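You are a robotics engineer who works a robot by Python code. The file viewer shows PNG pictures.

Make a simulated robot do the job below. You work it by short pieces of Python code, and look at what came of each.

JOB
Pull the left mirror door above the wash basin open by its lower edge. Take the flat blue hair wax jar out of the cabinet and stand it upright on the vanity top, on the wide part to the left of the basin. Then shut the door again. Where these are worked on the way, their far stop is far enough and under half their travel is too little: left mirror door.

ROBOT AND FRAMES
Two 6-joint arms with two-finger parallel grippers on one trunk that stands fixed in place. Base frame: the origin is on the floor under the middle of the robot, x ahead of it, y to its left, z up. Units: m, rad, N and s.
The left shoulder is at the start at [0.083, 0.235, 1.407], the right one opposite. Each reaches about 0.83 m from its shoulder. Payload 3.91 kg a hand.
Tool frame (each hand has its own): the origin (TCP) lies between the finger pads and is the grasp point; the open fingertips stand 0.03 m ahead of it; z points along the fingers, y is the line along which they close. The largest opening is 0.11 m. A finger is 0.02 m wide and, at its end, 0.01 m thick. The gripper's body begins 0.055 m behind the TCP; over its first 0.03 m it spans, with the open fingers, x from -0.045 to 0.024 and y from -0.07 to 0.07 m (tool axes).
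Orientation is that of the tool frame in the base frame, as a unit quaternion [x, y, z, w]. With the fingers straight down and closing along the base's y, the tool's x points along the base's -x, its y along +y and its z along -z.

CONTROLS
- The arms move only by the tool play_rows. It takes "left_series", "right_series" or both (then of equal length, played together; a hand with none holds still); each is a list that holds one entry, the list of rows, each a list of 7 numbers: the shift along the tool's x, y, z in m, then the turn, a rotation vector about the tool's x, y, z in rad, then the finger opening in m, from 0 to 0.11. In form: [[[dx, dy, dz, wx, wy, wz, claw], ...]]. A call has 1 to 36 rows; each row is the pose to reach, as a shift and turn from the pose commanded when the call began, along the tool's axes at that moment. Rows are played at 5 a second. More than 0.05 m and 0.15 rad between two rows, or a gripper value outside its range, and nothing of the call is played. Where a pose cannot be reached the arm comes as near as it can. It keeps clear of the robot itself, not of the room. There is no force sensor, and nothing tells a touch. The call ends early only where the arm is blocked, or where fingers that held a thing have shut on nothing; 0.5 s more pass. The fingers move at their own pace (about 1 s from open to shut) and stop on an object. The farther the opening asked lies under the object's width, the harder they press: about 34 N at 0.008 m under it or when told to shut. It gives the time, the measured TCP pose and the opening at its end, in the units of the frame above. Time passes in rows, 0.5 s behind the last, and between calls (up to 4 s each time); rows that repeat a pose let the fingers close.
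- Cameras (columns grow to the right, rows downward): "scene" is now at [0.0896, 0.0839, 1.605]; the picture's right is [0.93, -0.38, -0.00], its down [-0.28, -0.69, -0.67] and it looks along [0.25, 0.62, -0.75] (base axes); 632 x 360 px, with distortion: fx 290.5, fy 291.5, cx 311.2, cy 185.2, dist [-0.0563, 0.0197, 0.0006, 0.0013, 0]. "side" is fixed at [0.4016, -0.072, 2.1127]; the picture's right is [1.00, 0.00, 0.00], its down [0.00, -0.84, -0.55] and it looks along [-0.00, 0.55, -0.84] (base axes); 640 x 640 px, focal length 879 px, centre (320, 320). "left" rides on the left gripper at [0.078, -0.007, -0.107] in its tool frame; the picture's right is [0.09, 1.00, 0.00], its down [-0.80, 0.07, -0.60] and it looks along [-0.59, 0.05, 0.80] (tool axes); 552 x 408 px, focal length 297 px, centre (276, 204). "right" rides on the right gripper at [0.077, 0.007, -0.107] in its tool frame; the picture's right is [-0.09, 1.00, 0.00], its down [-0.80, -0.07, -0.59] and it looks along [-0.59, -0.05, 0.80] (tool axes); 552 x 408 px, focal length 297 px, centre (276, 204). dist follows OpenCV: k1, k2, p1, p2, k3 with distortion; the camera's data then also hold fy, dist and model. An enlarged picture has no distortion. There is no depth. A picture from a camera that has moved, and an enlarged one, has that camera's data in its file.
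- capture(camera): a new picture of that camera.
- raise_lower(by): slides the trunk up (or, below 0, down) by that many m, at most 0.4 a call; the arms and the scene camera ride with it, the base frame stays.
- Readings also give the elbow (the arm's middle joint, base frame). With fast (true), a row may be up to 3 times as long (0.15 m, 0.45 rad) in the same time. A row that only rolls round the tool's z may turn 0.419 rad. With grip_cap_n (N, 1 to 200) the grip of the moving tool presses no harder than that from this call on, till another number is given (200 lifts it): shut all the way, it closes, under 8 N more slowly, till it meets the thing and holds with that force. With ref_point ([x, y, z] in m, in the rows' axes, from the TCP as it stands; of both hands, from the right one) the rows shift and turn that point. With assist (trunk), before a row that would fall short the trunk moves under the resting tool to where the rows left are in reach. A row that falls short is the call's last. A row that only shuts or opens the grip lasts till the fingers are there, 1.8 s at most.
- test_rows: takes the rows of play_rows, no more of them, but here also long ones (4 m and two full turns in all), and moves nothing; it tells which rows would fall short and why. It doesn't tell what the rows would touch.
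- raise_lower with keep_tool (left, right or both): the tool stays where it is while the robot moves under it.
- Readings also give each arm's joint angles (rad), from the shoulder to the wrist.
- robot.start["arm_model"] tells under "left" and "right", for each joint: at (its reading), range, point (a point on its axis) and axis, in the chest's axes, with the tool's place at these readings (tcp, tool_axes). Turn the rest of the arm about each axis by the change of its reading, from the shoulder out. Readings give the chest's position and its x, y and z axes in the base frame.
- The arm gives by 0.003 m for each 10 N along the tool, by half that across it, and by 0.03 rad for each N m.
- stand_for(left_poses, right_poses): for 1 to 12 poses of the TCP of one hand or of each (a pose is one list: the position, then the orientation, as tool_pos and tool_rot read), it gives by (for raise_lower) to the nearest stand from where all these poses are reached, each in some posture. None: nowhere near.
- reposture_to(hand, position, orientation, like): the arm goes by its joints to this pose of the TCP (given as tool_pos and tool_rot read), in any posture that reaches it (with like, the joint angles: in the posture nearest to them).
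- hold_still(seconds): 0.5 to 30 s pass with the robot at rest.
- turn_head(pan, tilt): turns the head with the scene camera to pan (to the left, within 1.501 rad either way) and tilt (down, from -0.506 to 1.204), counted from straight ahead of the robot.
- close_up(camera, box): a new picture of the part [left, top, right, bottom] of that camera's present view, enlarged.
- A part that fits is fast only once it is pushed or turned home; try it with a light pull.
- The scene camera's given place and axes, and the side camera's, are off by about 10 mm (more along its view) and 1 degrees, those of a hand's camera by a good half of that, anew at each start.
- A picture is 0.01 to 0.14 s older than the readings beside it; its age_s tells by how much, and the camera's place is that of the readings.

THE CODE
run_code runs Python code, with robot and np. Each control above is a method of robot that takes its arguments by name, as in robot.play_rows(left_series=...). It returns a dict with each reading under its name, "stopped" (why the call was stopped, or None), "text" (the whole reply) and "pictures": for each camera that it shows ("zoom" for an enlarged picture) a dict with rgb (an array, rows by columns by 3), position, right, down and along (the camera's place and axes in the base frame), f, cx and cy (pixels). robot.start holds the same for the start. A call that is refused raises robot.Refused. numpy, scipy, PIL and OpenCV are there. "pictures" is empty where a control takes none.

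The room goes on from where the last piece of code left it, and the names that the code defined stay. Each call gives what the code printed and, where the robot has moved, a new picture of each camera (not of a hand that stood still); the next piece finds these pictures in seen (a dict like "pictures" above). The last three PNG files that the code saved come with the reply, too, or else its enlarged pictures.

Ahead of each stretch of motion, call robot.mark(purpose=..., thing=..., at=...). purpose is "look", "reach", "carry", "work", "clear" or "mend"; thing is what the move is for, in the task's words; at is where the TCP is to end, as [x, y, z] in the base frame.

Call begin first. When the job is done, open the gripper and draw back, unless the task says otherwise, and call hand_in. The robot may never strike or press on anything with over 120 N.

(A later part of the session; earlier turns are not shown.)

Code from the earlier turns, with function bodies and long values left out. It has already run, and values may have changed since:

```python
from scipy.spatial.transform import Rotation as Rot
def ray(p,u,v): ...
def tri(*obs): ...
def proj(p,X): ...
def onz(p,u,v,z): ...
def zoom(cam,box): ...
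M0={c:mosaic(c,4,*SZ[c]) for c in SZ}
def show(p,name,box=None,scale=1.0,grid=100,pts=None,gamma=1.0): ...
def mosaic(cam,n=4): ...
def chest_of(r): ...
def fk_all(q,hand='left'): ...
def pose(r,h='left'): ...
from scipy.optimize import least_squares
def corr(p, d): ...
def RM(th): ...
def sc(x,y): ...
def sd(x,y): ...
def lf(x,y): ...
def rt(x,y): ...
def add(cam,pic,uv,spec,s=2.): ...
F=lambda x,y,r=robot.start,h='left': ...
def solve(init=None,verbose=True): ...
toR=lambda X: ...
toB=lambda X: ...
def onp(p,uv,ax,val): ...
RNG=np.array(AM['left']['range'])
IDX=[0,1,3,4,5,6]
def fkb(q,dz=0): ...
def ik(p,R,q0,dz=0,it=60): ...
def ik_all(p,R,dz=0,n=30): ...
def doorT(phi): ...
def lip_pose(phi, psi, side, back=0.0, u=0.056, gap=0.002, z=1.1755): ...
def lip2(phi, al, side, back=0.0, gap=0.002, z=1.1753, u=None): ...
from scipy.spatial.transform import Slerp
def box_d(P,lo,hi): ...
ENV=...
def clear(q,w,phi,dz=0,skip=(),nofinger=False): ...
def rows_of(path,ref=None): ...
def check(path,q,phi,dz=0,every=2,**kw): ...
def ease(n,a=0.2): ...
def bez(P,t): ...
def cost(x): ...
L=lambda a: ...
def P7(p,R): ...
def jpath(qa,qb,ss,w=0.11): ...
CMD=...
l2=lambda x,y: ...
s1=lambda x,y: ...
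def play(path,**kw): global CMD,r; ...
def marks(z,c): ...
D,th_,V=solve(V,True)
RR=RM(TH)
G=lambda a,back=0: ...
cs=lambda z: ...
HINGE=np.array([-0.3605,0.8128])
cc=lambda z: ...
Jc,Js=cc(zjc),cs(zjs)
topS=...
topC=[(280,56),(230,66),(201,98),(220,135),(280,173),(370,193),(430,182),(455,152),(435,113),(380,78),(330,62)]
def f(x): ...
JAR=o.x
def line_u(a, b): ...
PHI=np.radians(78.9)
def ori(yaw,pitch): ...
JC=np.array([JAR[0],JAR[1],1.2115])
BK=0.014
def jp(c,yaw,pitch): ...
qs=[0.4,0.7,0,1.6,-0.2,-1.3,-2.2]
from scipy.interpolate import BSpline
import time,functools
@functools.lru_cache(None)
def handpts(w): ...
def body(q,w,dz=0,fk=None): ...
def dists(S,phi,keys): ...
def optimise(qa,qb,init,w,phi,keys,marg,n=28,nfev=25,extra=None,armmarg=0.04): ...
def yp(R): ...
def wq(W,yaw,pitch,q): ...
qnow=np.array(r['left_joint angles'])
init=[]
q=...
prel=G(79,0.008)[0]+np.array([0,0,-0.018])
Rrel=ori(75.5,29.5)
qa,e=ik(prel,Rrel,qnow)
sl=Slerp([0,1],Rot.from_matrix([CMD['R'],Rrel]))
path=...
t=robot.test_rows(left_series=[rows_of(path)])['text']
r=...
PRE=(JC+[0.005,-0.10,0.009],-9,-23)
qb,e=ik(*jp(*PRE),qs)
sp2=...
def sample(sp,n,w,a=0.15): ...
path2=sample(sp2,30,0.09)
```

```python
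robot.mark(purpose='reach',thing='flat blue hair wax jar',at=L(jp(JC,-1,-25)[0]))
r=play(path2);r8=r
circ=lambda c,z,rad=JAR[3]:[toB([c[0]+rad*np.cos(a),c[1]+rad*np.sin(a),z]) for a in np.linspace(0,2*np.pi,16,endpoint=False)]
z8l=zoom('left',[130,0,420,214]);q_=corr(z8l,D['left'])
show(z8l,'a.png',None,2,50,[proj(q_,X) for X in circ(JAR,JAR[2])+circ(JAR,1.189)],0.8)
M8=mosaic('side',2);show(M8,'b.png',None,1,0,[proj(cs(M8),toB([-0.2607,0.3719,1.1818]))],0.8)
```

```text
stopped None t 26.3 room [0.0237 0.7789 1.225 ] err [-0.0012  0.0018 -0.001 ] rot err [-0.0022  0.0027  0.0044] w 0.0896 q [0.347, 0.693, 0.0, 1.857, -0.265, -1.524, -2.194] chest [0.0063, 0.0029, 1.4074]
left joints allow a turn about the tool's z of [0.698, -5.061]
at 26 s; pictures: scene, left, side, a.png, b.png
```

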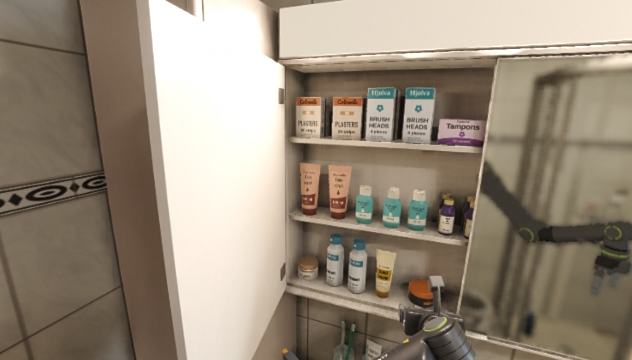

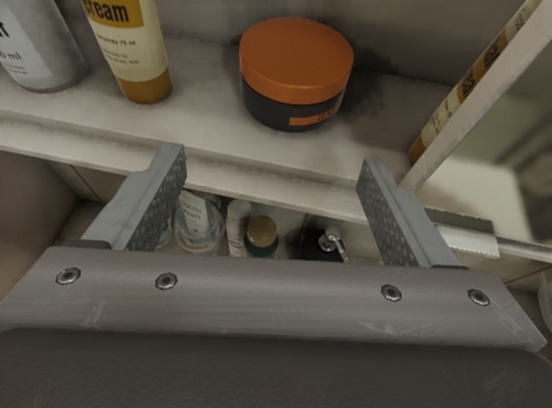

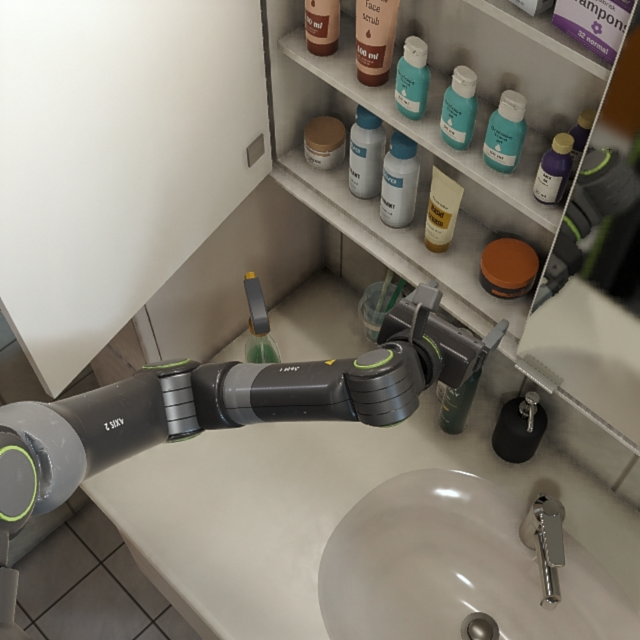

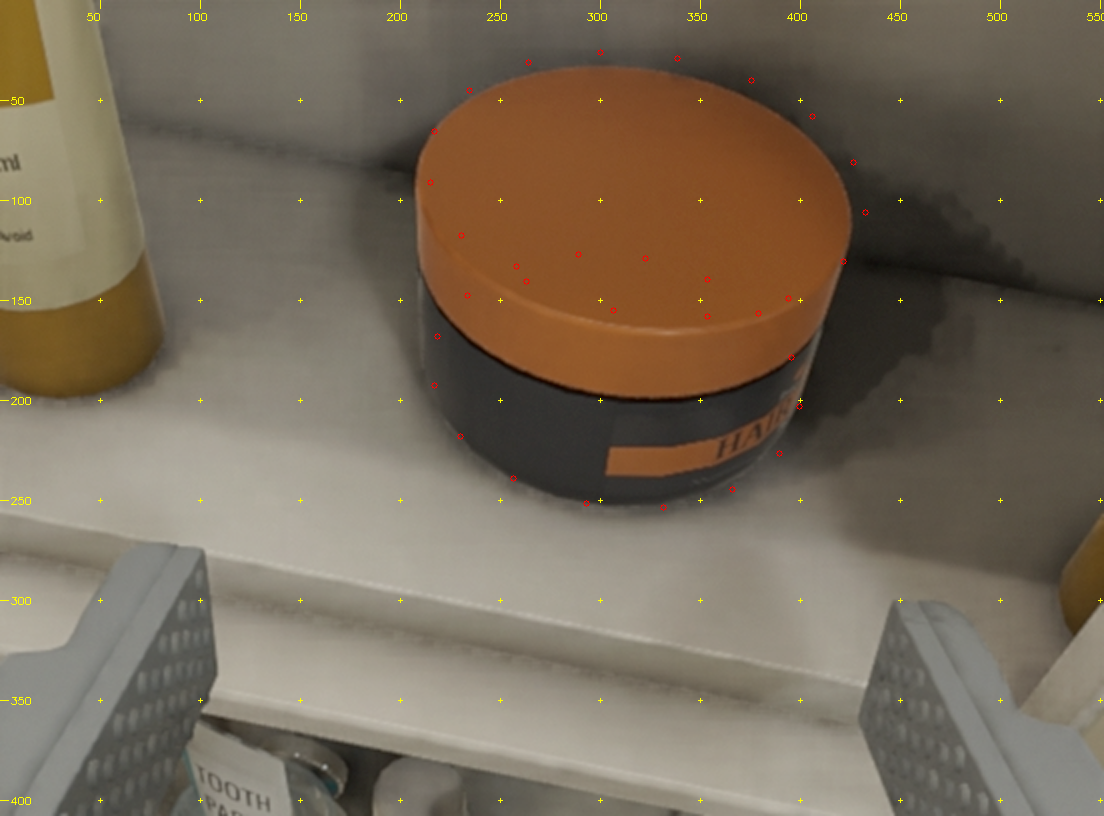

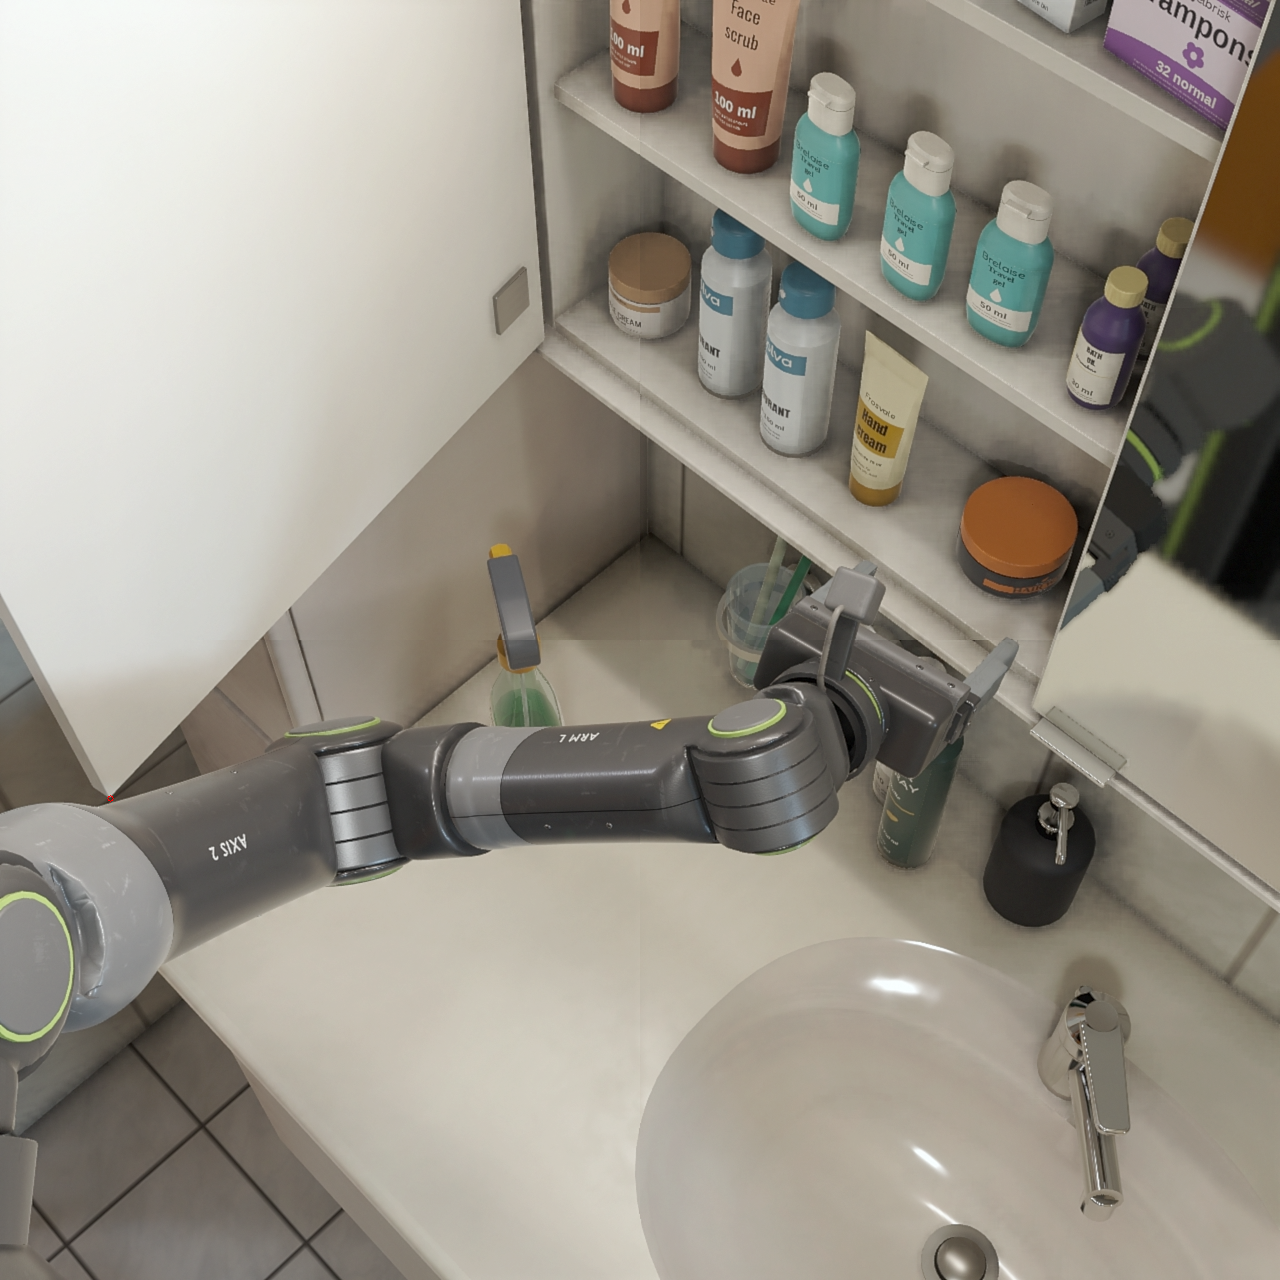

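```python
topL=[(305,33),(250,43),(215,68),(208,90),(235,130),(290,159),(340,165),(395,152),(425,112),(412,75),(365,43)]
def f(x):
    return [np.linalg.norm(onp(p,uv,2,x[2])[:2]-x[:2])-x[3] for p,U in((Js,topS),(q_,topL)) for uv in U]
o=least_squares(f,JAR);print(o.x,np.abs(o.fun).max())
o2=least_squares(lambda x:f(x)+[0.5*(np.linalg.norm(onp(Jc,uv,2,x[2])[:2]-x[:2])-x[3]) for uv in topC],JAR);print(o2.x,np.abs(o2.fun).max())
print('label',[(toR(X),e) for X,e in [tri((q_,305,223),(Js,207,443)),tri((q_,305,223),(Jc,331,261))]])
Lf=corr(seen['left'],D['left'])
print('right door corner',onp(Lf,(413,196),2,V['zdb']),'right tube',onp(q_,(530,292),2,1.19),'lipR',onp(Lf,(499,256),2,V['zlip']))
JAR=o2.x;JC=np.array([JAR[0],JAR[1],1.2105])
YG,PG=-1,-25
pj,Rj=jp(JC,YG,PG)
sl=Slerp([0,1],Rot.from_matrix([CMD['R'],Rj]))
path3=[(bez([CMD['p'],pj+toB([-0.001,-0.055,0.012]),pj],s),sl(s).as_matrix(),0.09) for s in ease(9,0.3)]
qq=check(path3,np.array(r['left_joint angles']),PHI,every=1,skip=('floor',));print(clear(qq,0.09,PHI))
```

```text
[0.0164 0.8929 1.2247 0.0361] 0.0009169328078092523
[0.0168 0.892  1.2258 0.036 ] 0.0018718833850559016
label [(array([0.0203, 0.8578, 1.1999]), [0.0002, 0.0002]), (array([0.0212, 0.8439, 1.2126]), [0.0001, 0.0001])]
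right door corner [0.108  0.8284 1.1818] right tube [0.1024 0.8562 1.19  ] lipR [0.1578 0.798  1.1814]
0 [0.024 0.781 1.226] [ 0.35  0.7   1.85 -0.25 -1.52 -2.2 ] e0.000 dq0.01 dp0.003 dr0.009 [(0.019, 'finger', 'cabR'), (0.027, 'finger', 'panel')]
1 [0.023 0.789 1.226] [ 0.35  0.72  1.82 -0.22 -1.49 -2.19] e0.000 dq0.03 dp0.009 dr0.013 [(0.018, 'finger', 'cabR'), (0.028, 'finger', 'panel')]
2 [0.021 0.803 1.226] [ 0.36  0.75  1.78 -0.18 -1.44 -2.19] e0.000 dq0.05 dp0.014 dr0.021 [(0.013, 'finger', 'cabR'), (0.027, 'finger', 'panel')]
3 [0.019 0.819 1.225] [ 0.38  0.77  1.73 -0.14 -1.39 -2.2 ] e0.000 dq0.05 dp0.015 dr0.022 [(0.013, 'finger', 'cabR'), (0.026, 'finger', 'panel')]
4 [0.018 0.834 1.224] [ 0.39  0.79  1.67 -0.1  -1.33 -2.21] e0.000 dq0.06 dp0.016 dr0.022 [(0.013, 'finger', 'cabR'), (0.023, 'finger', 'tubeLow')]
5 [0.017 0.85  1.222] [ 0.41  0.8   1.6  -0.07 -1.27 -2.23] e0.000 dq0.06 dp0.016 dr0.022 [(0.014, 'finger', 'cabR'), (0.02, 'finger', 'tubeLow')]
6 [0.017 0.865 1.219] [ 0.43  0.81  1.54 -0.04 -1.21 -2.25] e0.000 dq0.07 dp0.016 dr0.021 [(0.014, 'finger', 'cabR'), (0.018, 'finger', 'tubeLow')]
7 [0.017 0.875 1.217] [ 0.44  0.82  1.49 -0.03 -1.17 -2.27] e0.000 dq0.05 dp0.010 dr0.013 [(0.015, 'finger', 'cabR'), (0.018, 'finger', 'panel')]
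8 [0.017 0.879 1.216] [ 0.45  0.82  1.48 -0.02 -1.15 -2.27] e0.000 dq0.02 dp0.004 dr0.005 [(0.015, 'finger', 'cabR'), (0.017, 'finger', 'panel')]
[(0.006, 'finger', 'floor'), (0.015, 'finger', 'cabR'), (0.017, 'finger', 'panel'), (0.018, 'finger', 'tubeLow'), (0.022, 'finger', 'tubeUp'), (0.028, 'camera', 'shelf2'), (0.032, 'finger', 'back'), (0.051, 'upper', 'door'), (0.054, 'body', 'lipR'), (0.065, 'upper', 'lip'), (0.081, 'finger', 'deo'), (0.122, 'elbow', 'spray'), (0.125, 'finger', 'bottles'), (0.15, 'upper', 'tall'), (0.194, 'upper', 'tallhandle'), (0.275, 'finger', 'tap'), (0.348, 'upper', 'vanity'), (0.453, 'upper', 'leftwall'), (0.481, 'finger', 'rightunit')]
at 26 s; pictures: none, as the robot has not moved
```

```python
robot.mark(purpose='reach',thing='flat blue hair wax jar',at=L(pj))
r=play(path3+[(pj,Rj,0.062)]);r9=r
z9s=zoom('side',[420,200,580,360]);z9l=zoom('left',[150,90,410,282])
```

```text
stopped None t 29.1 room [0.0175 0.8797 1.216 ] err [ 0.0004  0.0003 -0.0004] rot err [-0.0045  0.0007 -0.0007] w 0.0711 q [0.454, 0.82, 0.0, 1.475, -0.016, -1.15, -2.276] chest [0.0066, 0.0032, 1.4074]
left joints allow a turn about the tool's z of [0.698, -5.236]
at 29 s; pictures: scene, left, side, 245_zoom.png, 246_zoom.png
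```

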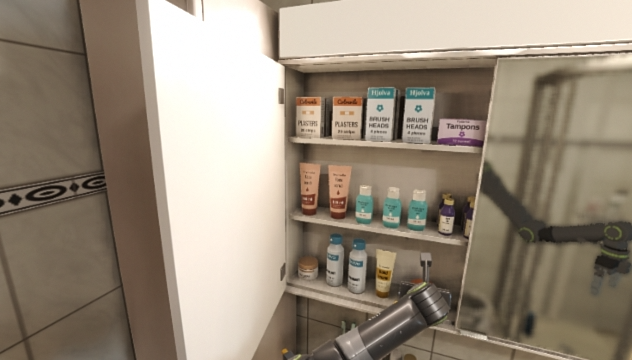

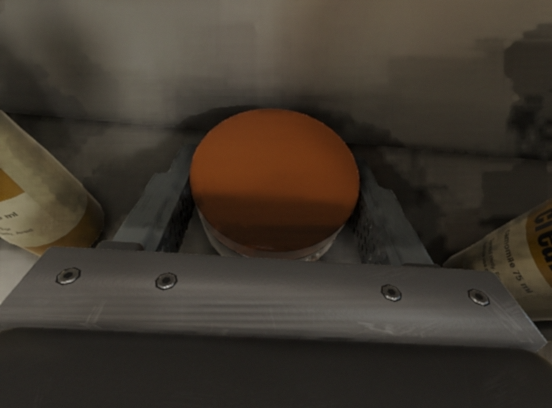

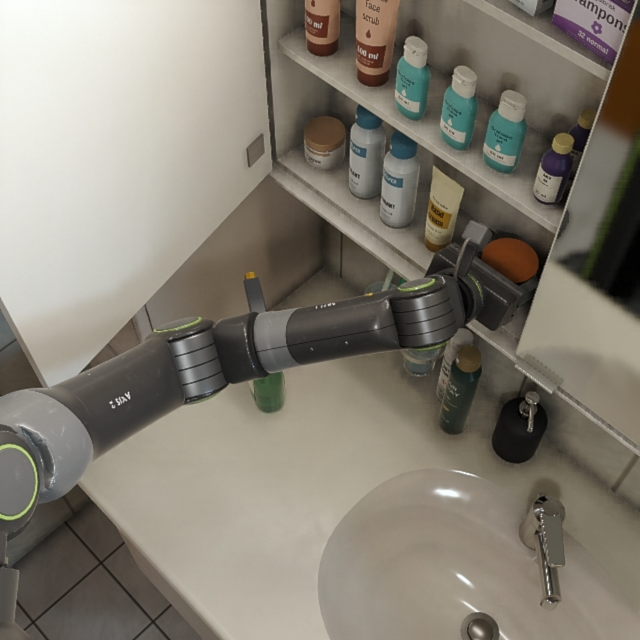

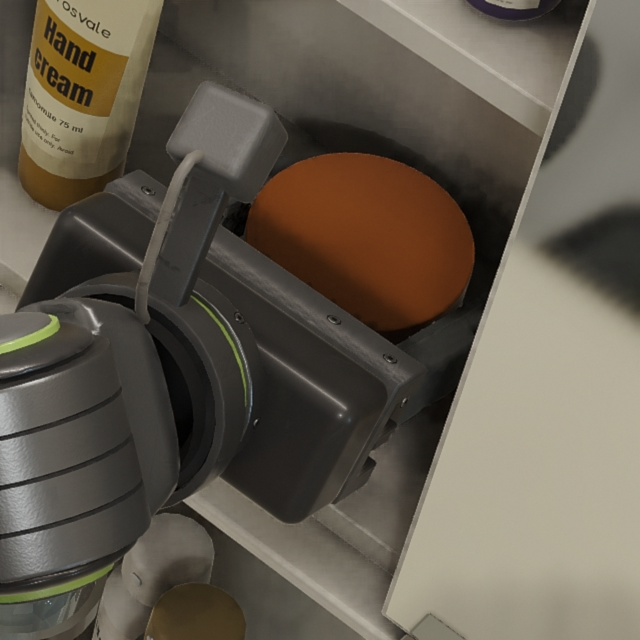

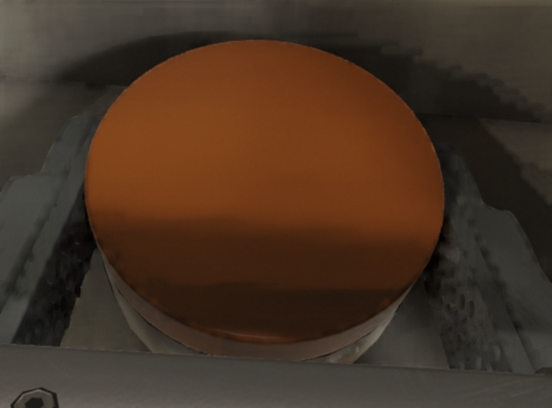

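```python
q9=corr(z9l,D['left'])
topL2=[(255,40),(170,58),(110,110),(84,185),(120,275),(200,330),(270,343),(350,322),(420,260),(444,195),(415,115),(345,60)]
topS2=[(352,153),(290,166),(255,195),(430,175),(475,255),(450,308),(400,329)]
o=least_squares(lambda x:[np.linalg.norm(onp(p,uv,2,x[2])[:2]-x[:2])-x[3] for p,U in((cs(z9s),topS2),(q9,topL2)) for uv in U],JAR);print('jar in hand',o.x,np.abs(o.fun).max())
PL=np.array([-0.145,0.545,0.8003+(1.2105-1.187)])
for yaw in(-45,-30,-15,0,15,30,45):
    for q in ik_all(*jp(PL,yaw,-25),n=12):print(yaw,q[IDX].round(2),toR(fkb(q)[2][3]).round(2),toR(fkb(q)[2][5]).round(2),clear(q,0.09,PHI)[:3])
```

```text
jar in hand [0.0161 0.8926 1.2249 0.0365] 0.0008577604842620254
-45 [-0.19  0.12  1.28 -1.07 -1.3  -1.17] [-0.17  0.22  1.06] [-0.01  0.41  0.91] [(0.008, 'finger', 'vanity'), (0.079, 'finger', 'spray'), (0.126, 'upper', 'door')]
-30 [-0.31  0.13  1.36 -1.18 -1.05 -1.21] [-0.2   0.19  1.07] [-0.05  0.38  0.91] [(0.008, 'finger', 'vanity'), (0.093, 'finger', 'spray'), (0.134, 'upper', 'door')]
-15 [-0.41  0.17  1.4  -1.28 -0.79 -1.2 ] [-0.23  0.18  1.08] [-0.1   0.37  0.91] [(0.008, 'finger', 'vanity'), (0.085, 'finger', 'spray'), (0.136, 'upper', 'door')]
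0 [-0.48  0.24  1.4  -1.46 -0.55 -1.07] [-0.27  0.17  1.1 ] [-0.15  0.36  0.91] [(0.008, 'finger', 'vanity'), (0.072, 'finger', 'spray'), (0.132, 'upper', 'door')]
15 [-0.52  0.32  1.36 -1.9  -0.35 -0.68] [-0.3   0.18  1.11] [-0.19  0.37  0.91] [(0.008, 'finger', 'vanity'), (0.059, 'finger', 'spray'), (0.122, 'upper', 'door')]
15 [-0.52  0.32  1.36  1.24  0.35  2.47] [-0.3   0.18  1.11] [-0.19  0.37  0.91] [(0.008, 'finger', 'vanity'), (0.059, 'finger', 'spray'), (0.123, 'upper', 'door')]
30 [-0.53  0.42  1.28 -2.74 -0.33  0.12] [-0.32  0.2   1.12] [-0.24  0.38  0.91] [(0.008, 'finger', 'vanity'), (0.049, 'finger', 'spray'), (0.106, 'upper', 'door')]
45 [-0.5   0.5   1.17 -0.17  0.51 -2.51] [-0.33  0.23  1.13] [-0.28  0.41  0.91] [(0.008, 'finger', 'vanity'), (0.044, 'finger', 'spray'), (0.084, 'upper', 'door')]
at 29 s; pictures: none, as the robot has not moved
```

```python
JARh=o.x.copy()
for p,U in((Js,[(300,511),(200,487),(400,490),(140,430)]),(q_,[(310,252),(260,240),(360,240)])):
    ob=least_squares(lambda z:[np.linalg.norm(onp(p,uv,2,z[0])[:2]-np.array([0.0164,0.8929]))-0.035 for uv in U],[1.19]);print('bottom',ob.x)
print('floor edge',line_u((Js,(100,551)),(q_,(300,308))),'back',line_u((Js,(180,46)),(q_,(520,146))))
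YP=-12;HJ=1.2105-1.186
PL=np.array([-0.145,0.545,0.8003+HJ])
ctrl=np.array([np.r_[JC,YG],np.r_[JC+[0,-0.002,0.012],YG],np.r_[JC+[0,-0.06,0.013],-5],np.r_[JC+[0.008,-0.14,0.012],-11],[0.02,0.69,1.14,-12],[-0.07,0.60,0.99,-12],np.r_[PL+[0,0,0.07],YP],np.r_[PL+[0,0,0.018],YP]])
m=len(ctrl);bs=BSpline(np.r_[0,0,0,np.linspace(0,1,m-2),1,1,1],ctrl,3)
ts=np.linspace(0,1,400);X=bs(ts);wt=np.where(X[1:,1]>0.78,1.5,1.0);s=np.r_[0,np.cumsum(wt*np.linalg.norm(np.diff(X[:,:3],axis=0),axis=1))];s/=s[-1]
path4=[]
for e in ease(30,0.17):
    x=bs(np.interp(e,s,ts));path4.append((*jp(x[:3],x[3],PG),0.062))
check([(p,R,0.071) for p,R,w in path4],np.array(r['left_joint angles']),PHI)
jc=[min((round(float(box_d(np.array([toR(c) for z in(-HJ,0.015) for c in circ(toR(p+R[:,2]*BK),(p+R[:,2]*BK)[2]+z)]),*ENV[k]).min()),3),k) for k in ENV) for p,R,w in path4];print(jc)
t=robot.test_rows(left_series=[rows_of(path4)])['text'];print(t)
qq=np.array(r['left_joint angles']);mind=1
for p,R,w in path4:
    qq,e=ik(p,R,qq);mind=min(mind,[c[0] for c in clear(qq,0.071,PHI) if c[2]=='door'][0])
if t=='every row is in reach' and mind>0.03 and min(j[0] for j in jc[3:])>0.005:
    robot.mark(purpose='carry',thing='flat blue hair wax jar',at=L(jp(PL,YP,PG)[0]))
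    r=play(path4);r10=r
```

```text
bottom [1.1861]
bottom [1.1861]
floor edge [0.8275 1.192 ] back [0.9474 1.184 ]
0 [0.017 0.878 1.219] [ 0.45  0.82  1.48 -0.02 -1.16 -2.27] e0.000 dq0.01 dp0.002 dr0.005 [(0.008, 'finger', 'floor'), (0.019, 'body', 'cabR')]
2 [0.017 0.865 1.226] [ 0.44  0.82  1.55 -0.03 -1.22 -2.26] e0.000 dq0.04 dp0.009 dr0.010 [(0.016, 'finger', 'floor'), (0.018, 'body', 'cabR')]
4 [0.018 0.836 1.229] [ 0.4   0.81  1.67 -0.07 -1.34 -2.22] e0.000 dq0.06 dp0.016 dr0.020 [(0.018, 'finger', 'floor'), (0.022, 'finger', 'cabR')]
6 [0.021 0.801 1.229] [ 0.37  0.76  1.79 -0.14 -1.47 -2.2 ] e0.000 dq0.06 dp0.018 dr0.022 [(0.019, 'finger', 'floor'), (0.023, 'finger', 'cabR')]
8 [0.024 0.765 1.224] [ 0.34  0.7   1.9  -0.23 -1.58 -2.2 ] e0.000 dq0.05 dp0.018 dr0.021 [(0.03, 'finger', 'panel'), (0.033, 'finger', 'cabR')]
10 [0.025 0.721 1.198] [ 0.26  0.57  2.   -0.38 -1.63 -2.21] e0.000 dq0.07 dp0.026 dr0.014 [(0.051, 'upper', 'door'), (0.051, 'upper', 'lip')]
12 [0.017 0.688 1.157] [ 0.14  0.46  2.05 -0.49 -1.57 -2.2 ] e0.000 dq0.06 dp0.026 dr0.004 [(0.047, 'upper', 'door'), (0.05, 'upper', 'lip')]
14 [0.    0.661 1.116] [ 0.02  0.39  2.07 -0.58 -1.47 -2.15] e0.000 dq0.07 dp0.026 dr0.001 [(0.052, 'upper', 'door'), (0.058, 'upper', 'lip')]
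16 [-0.022  0.635  1.075] [-0.11  0.33  2.06 -0.64 -1.35 -2.09] e0.000 dq0.06 dp0.026 dr0.000 [(0.068, 'upper', 'door'), (0.075, 'upper', 'lip')]
18 [-0.046  0.611  1.035] [-0.24  0.29  2.02 -0.71 -1.22 -2.  ] e0.000 dq0.06 dp0.026 dr0.000 [(0.089, 'upper', 'door'), (0.094, 'finger', 'spray')]
20 [-0.072  0.588  0.996] [-0.34  0.25  1.97 -0.79 -1.09 -1.88] e0.000 dq0.06 dp0.026 dr0.000 [(0.074, 'finger', 'spray'), (0.109, 'upper', 'door')]
22 [-0.099  0.566  0.957] [-0.43  0.23  1.88 -0.88 -0.97 -1.74] e0.000 dq0.07 dp0.026 dr0.000 [(0.064, 'finger', 'spray'), (0.127, 'upper', 'door')]
24 [-0.124  0.546  0.915] [-0.48  0.21  1.76 -1.01 -0.86 -1.57] e0.000 dq0.09 dp0.026 dr0.000 [(0.07, 'finger', 'spray'), (0.093, 'finger', 'vanity')]
26 [-0.139  0.535  0.875] [-0.48  0.2   1.61 -1.14 -0.79 -1.39] e0.000 dq0.08 dp0.019 dr0.000 [(0.053, 'finger', 'vanity'), (0.078, 'finger', 'spray')]
28 [-0.142  0.533  0.853] [-0.46  0.19  1.51 -1.22 -0.76 -1.29] e0.000 dq0.04 dp0.009 dr0.000 [(0.031, 'finger', 'vanity'), (0.08, 'finger', 'spray')]
29 [-0.142  0.533  0.849] [-0.45  0.19  1.5  -1.24 -0.76 -1.27] e0.000 dq0.02 dp0.004 dr0.000 [(0.027, 'finger', 'vanity'), (0.08, 'finger', 'spray')]
[(-0.001, 'floor'), (0.004, 'floor'), (0.007, 'floor'), (0.009, 'floor'), (0.009, 'floor'), (0.01, 'floor'), (0.009, 'floor'), (0.008, 'floor'), (0.016, 'panel'), (0.022, 'panel'), (0.042, 'panel'), (0.06, 'panel'), (0.075, 'panel'), (0.091, 'panel'), (0.11, 'panel'), (0.131, 'panel'), (0.13, 'spray'), (0.118, 'spray'), (0.106, 'spray'), (0.096, 'spray'), (0.085, 'spray'), (0.076, 'spray'), (0.07, 'spray'), (0.065, 'spray'), (0.064, 'spray'), (0.062, 'vanity'), (0.044, 'vanity'), (0.031, 'vanity'), (0.022, 'vanity'), (0.018, 'vanity')]
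every row is in reach
stopped None t 36.2 room [-0.1434  0.5339  0.8472] err [-0.0011  0.0013 -0.0015] rot err [-0.0064  0.0022 -0.0045] w 0.0711 q [-0.445, 0.192, 0.0, 1.48, -1.234, -0.752, -1.269] chest [0.0045, 0.0012, 1.4089]
left joints allow a turn about the tool's z of [1.745, -4.189]
at 36 s; pictures: scene, left, side
```

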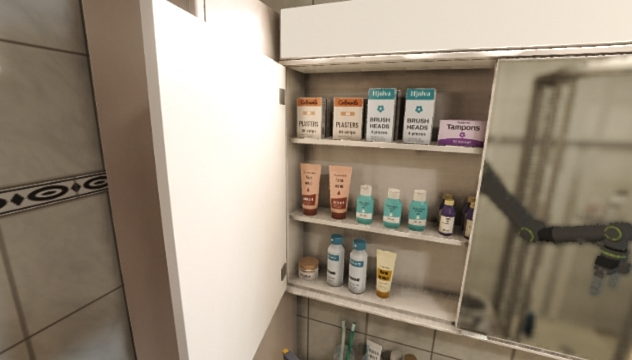

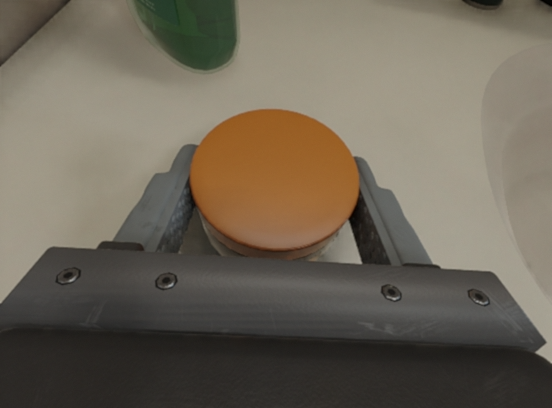

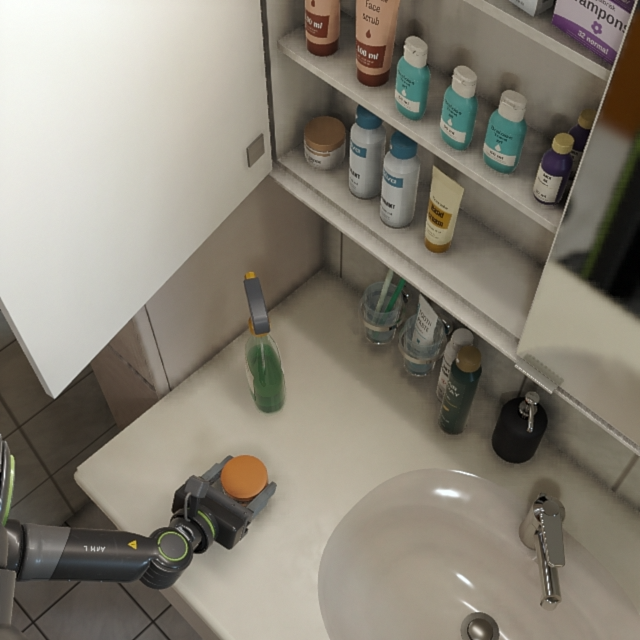

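```python
M10=mosaic('left',3);Lq=corr(M10,D['left']);S0=cs(M0['side'])
rim=[(636,1170),(660,1275),(680,1050),(780,960),(870,936),(648,1105),(642,1230),(725,997)]
pp=[proj(Lq,toB(onp(S0,sd(*a),2,0.8003))) for a in rim+[(400,734),(450,693),(500,653),(540,826),(515,818),(565,815),(905,869)]]
show(M10,'a.png',[0,0,1656,800],0.9,100,pp,0.8)
z10=zoom('side',[165,430,295,560]);p_,R_=pose(r);p9,R9=pose(r9);c=toR(p_+R_@R9.T@(toB(JARh[:3])-p9));print(c)
show(z10,'b.png',None,1.3,0,[proj(cs(z10),X) for X in circ(c,c[2])])
```

```text
[-0.1471  0.5463  0.8561]
at 36 s; pictures: a.png, b.png
```

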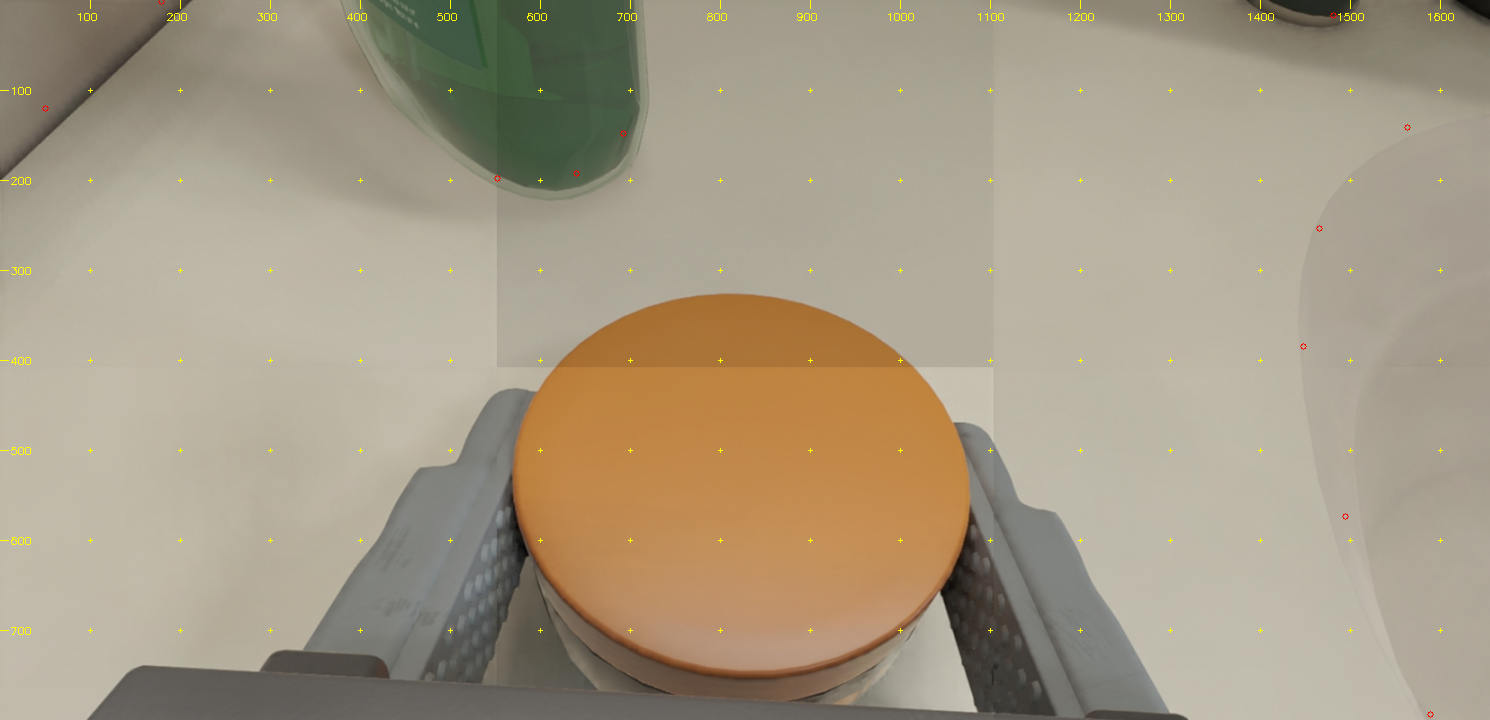

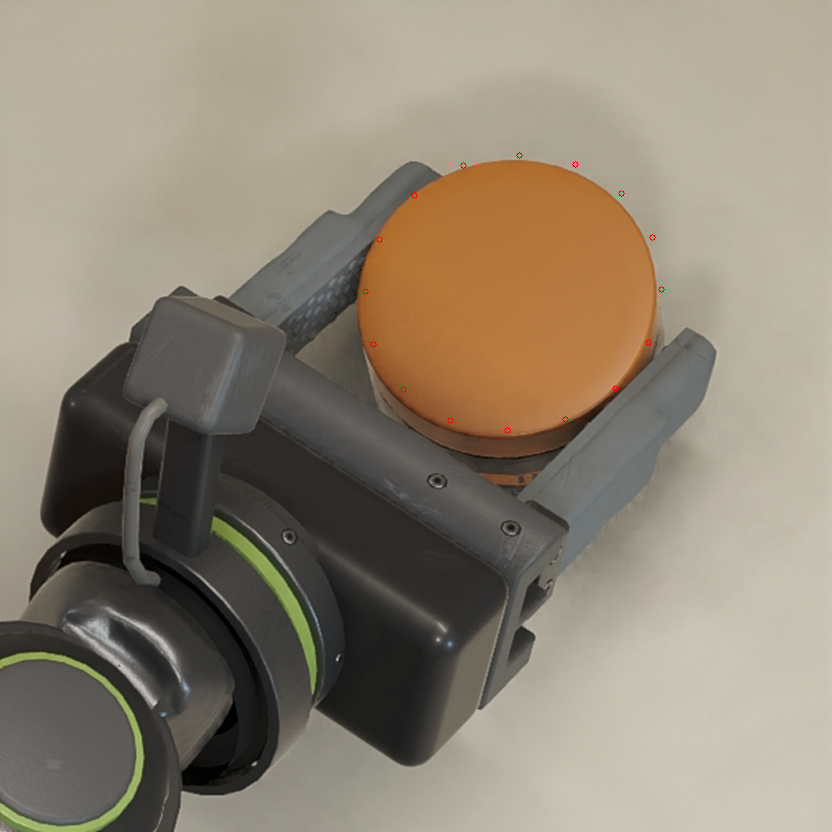

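```python
sh=c-onp(cs(z10),(507.5/1.3,297/1.3),2,c[2]);print('shift',sh)
from scipy.interpolate import splprep,splev
rimS=[(870,936),(780,960),(725,997),(680,1050),(648,1105),(636,1170),(642,1230),(660,1275)]
rimL=[(1470,117),(1400,137),(1340,185),(1308,250),(1299,330),(1308,430),(1335,540)]
for z in(0.792,0.794,0.796,0.798,0.800,0.802):
    A=np.array([onp(S0,sd(*a),2,z)+sh for a in rimS]);tck,_=splprep(A[:,:2].T,s=1e-6);B=np.array(splev(np.linspace(0,1,2000),tck)).T
    d=[]
    for a in rimL:
        X=onp(Lq,np.array(a)/0.9,2,z)[:2];i=np.linalg.norm(B-X,axis=1).argmin();d.append(np.linalg.norm(B[i]-X)*np.sign((X-B[i])@(B[i]-[0.25,0.64])))
    e=[onp(Lq,np.array(a)/0.9,2,z)[0] for a in((5,177),(100,86),(185,5))]
    print(z,np.round(1000*np.array(d),1),'edge',np.round(1000*(np.array(e)-(onp(S0,sd(450,693),2,z)+sh)[0]),1),'bottle',np.round(1000*(onp(Lq,(580/0.9,197/0.9),2,z)-onp(S0,sd(535,830),2,z)-sh),1))
```

```text
shift [-0.0003  0.0021 -0.    ]
0.792 [-45.7  -8.2  -4.8  -6.2  -7.2  -6.6  -5.3] edge [1.5 1.2 1. ] bottle [4.4 0.8 0. ]
0.794 [-41.4  -5.1  -4.   -4.7  -5.3  -4.4  -3. ] edge [3.3 3.  2.8] bottle [ 4.6 -0.9  0. ]
0.796 [-37.2  -3.8  -3.2  -3.2  -3.3  -2.2  -0.7] edge [5.  4.7 4.6] bottle [ 4.7 -2.5  0. ]
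0.798 [-33.   -3.8  -2.3  -1.7  -1.4  -0.1   1.6] edge [6.8 6.5 6.3] bottle [ 4.9 -4.2 -0. ]
0.8 [-28.8  -3.7  -1.3  -0.1   0.6   2.2   3.9] edge [8.6 8.3 8.1] bottle [ 5.1 -5.9  0. ]
0.802 [-24.7  -3.6  -0.3   1.6   2.6   4.4   6.2] edge [10.4 10.1  9.9] bottle [ 5.3 -7.5  0. ]
at 36 s; pictures: none, as the robot has not moved
```

```python
pA=CMD['p'].copy();RA=CMD['R'].copy()
robot.mark(purpose='carry',thing='flat blue hair wax jar',at=L(pA+[0,0,-0.0205]))
r=play([(pA+[0,0,-d],RA,0.062) for d in(0.005,0.011,0.016,0.019,0.0205)]);r11=r
z11=zoom('side',[165,430,295,560]);z11l=zoom('left',[150,90,410,282])
```

```text
stopped None t 37.7 room [-0.1413  0.533   0.8296] err [0.0011 0.0004 0.0014] rot err [-0.0052  0.0001 -0.006 ] w 0.0711 q [-0.412, 0.183, 0.0, 1.388, -1.307, -0.737, -1.182] chest [0.0046, 0.0012, 1.4089]
left joints allow a turn about the tool's z of [1.745, -4.189]
at 38 s; pictures: scene, left, side, 262_zoom.png, 263_zoom.png
```

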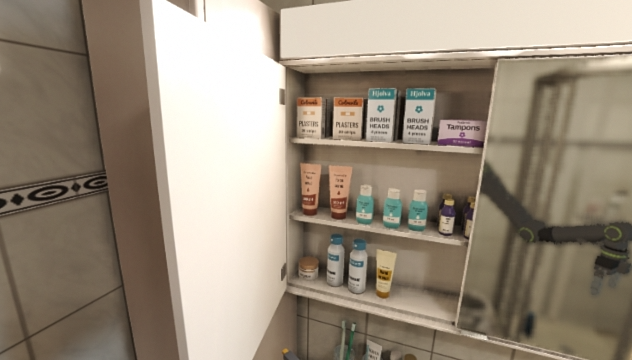

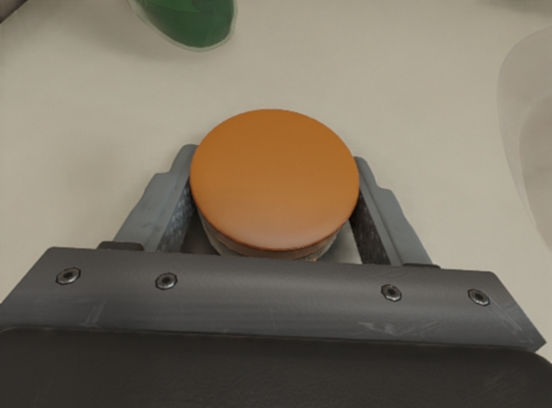

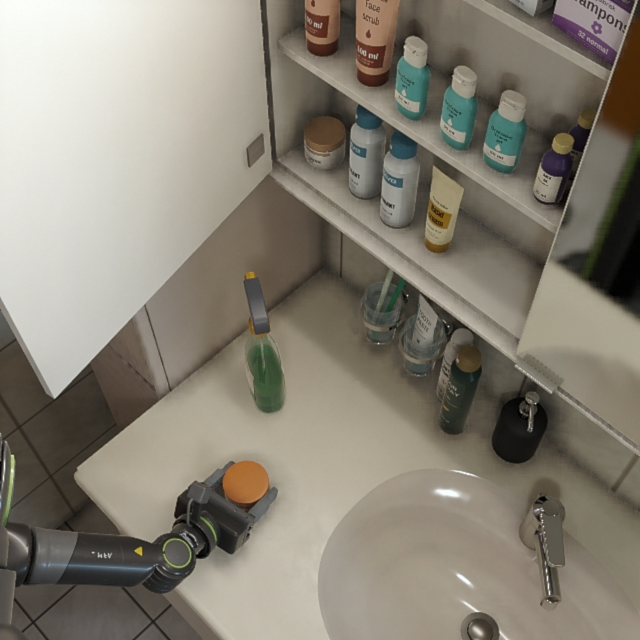

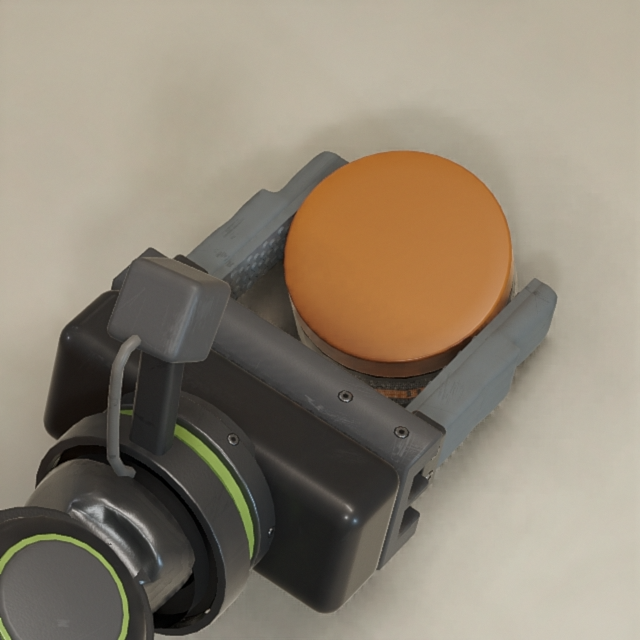

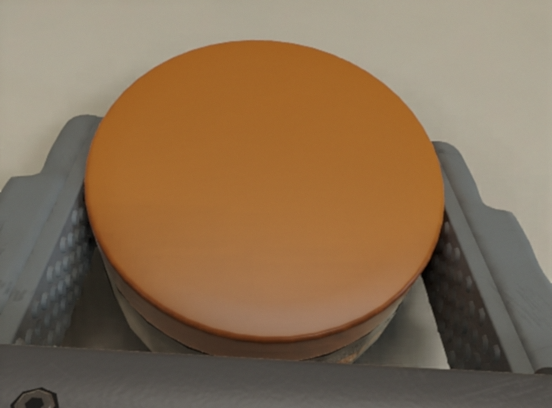

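```python
pB=CMD['p'].copy();hb=RA[:,2].copy();hb[2]=0;hb/=np.linalg.norm(hb)
pC=pB-0.02*hb+[0,0,0.045];RC=ori(YP+2,-21)
sl=Slerp([0,1],Rot.from_matrix([RA,RC]))
path=[(pB,RA,0.095)]+[(pB+(pC-pB)*s,sl(s*s).as_matrix(),0.095) for s in(0.12,0.4,0.75,1.0)]
robot.mark(purpose='clear',thing='flat blue hair wax jar',at=L(pC))
r=play(path)
ENV['jar']=([-0.183,0.508,0.8],[-0.108,0.583,0.84])
qc,e=ik(pC,RC,r['left_joint angles'])
init=[qc+(qa-qc)*s+np.array([0,0,0,0.4,0,0,0])*np.sin(np.pi*s) for s in(0.1,0.3,0.5,0.7,0.9)]
sp5=optimise(qc,qa,init,0.09,PHI,['spray','jar','tall','vanity'],lambda t:min(0.04,0.01+0.3*t,0.015+0.25*(1-t)),nfev=25,armmarg=0.045)
path5=sample(sp5,23,lambda e:0.095-0.01*e)
check(path5,qc,PHI)
print(robot.test_rows(left_series=[rows_of(path5)])['text'])
z7s=zoom('side',[0,320,110,430]);z12=zoom('side',[185,425,305,545])
```

```text
stopped None t 40.1 room [-0.1364  0.5134  0.8746] err [0.0018 0.0004 0.0014] rot err [0.0029 0.0022 0.0026] w 0.0954 q [-0.511, 0.147, 0.0, 1.571, -1.372, -0.754, -1.229] chest [0.0043, 0.0011, 1.4089]
left joints allow a turn about the tool's z of [1.745, -4.189]
opt 0.003820157698075772 5.107353448867798
0 [-0.14   0.512  0.876] [-0.53  0.15  1.59 -1.39 -0.74 -1.21] e0.000 dq0.02 dp0.003 dr0.017 [(0.019, 'finger', 'jar'), (0.055, 'finger', 'vanity')]
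2 [-0.152  0.505  0.892] [-0.6   0.18  1.62 -1.55 -0.68 -1.04] e0.000 dq0.11 dp0.013 dr0.063 [(0.036, 'finger', 'jar'), (0.07, 'body', 'vanity')]
4 [-0.171  0.494  0.918] [-0.69  0.23  1.64 -1.82 -0.65 -0.74] e0.000 dq0.15 dp0.017 dr0.076 [(0.066, 'finger', 'jar'), (0.087, 'body', 'vanity')]
6 [-0.19   0.483  0.945] [-0.78  0.3   1.66 -2.08 -0.68 -0.44] e0.000 dq0.15 dp0.017 dr0.075 [(0.096, 'finger', 'jar'), (0.105, 'body', 'vanity')]
8 [-0.21   0.471  0.972] [-0.85  0.38  1.65 -2.3  -0.77 -0.16] e0.000 dq0.13 dp0.018 dr0.079 [(0.094, 'camera', 'lip'), (0.098, 'camera', 'door')]
10 [-0.229  0.459  0.999] [-0.91  0.46  1.61 -2.47 -0.91  0.06] e0.000 dq0.11 dp0.018 dr0.086 [(0.079, 'camera', 'lip'), (0.085, 'camera', 'door')]
12 [-0.248  0.447  1.026] [-0.96  0.55  1.56 -2.59 -1.1   0.23] e0.000 dq0.10 dp0.018 dr0.090 [(0.077, 'camera', 'lip'), (0.087, 'camera', 'door')]
14 [-0.267  0.434  1.053] [-0.99  0.63  1.49 -2.67 -1.3   0.35] e0.000 dq0.10 dp0.018 dr0.091 [(0.09, 'camera', 'lip'), (0.099, 'finger', 'tall')]
16 [-0.287  0.422  1.08 ] [-1.    0.71  1.41 -2.73 -1.52  0.44] e0.000 dq0.11 dp0.018 dr0.093 [(0.071, 'finger', 'lip'), (0.076, 'finger', 'door')]
18 [-0.305  0.41   1.108] [-1.01  0.78  1.35 -2.78 -1.72  0.5 ] e0.000 dq0.10 dp0.018 dr0.093 [(0.041, 'finger', 'lip'), (0.046, 'finger', 'door')]
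20 [-0.318  0.401  1.136] [-1.03  0.85  1.32 -2.8  -1.88  0.53] e0.000 dq0.07 dp0.014 dr0.070 [(0.018, 'finger', 'lip'), (0.021, 'finger', 'door')]
22 [-0.322  0.398  1.148] [-1.04  0.88  1.32 -2.81 -1.94  0.54] e0.000 dq0.01 dp0.004 dr0.017 [(0.015, 'finger', 'lip'), (0.019, 'finger', 'door')]
every row is in reach
at 40 s; pictures: scene, left, side, 267_zoom.png, 268_zoom.png
```

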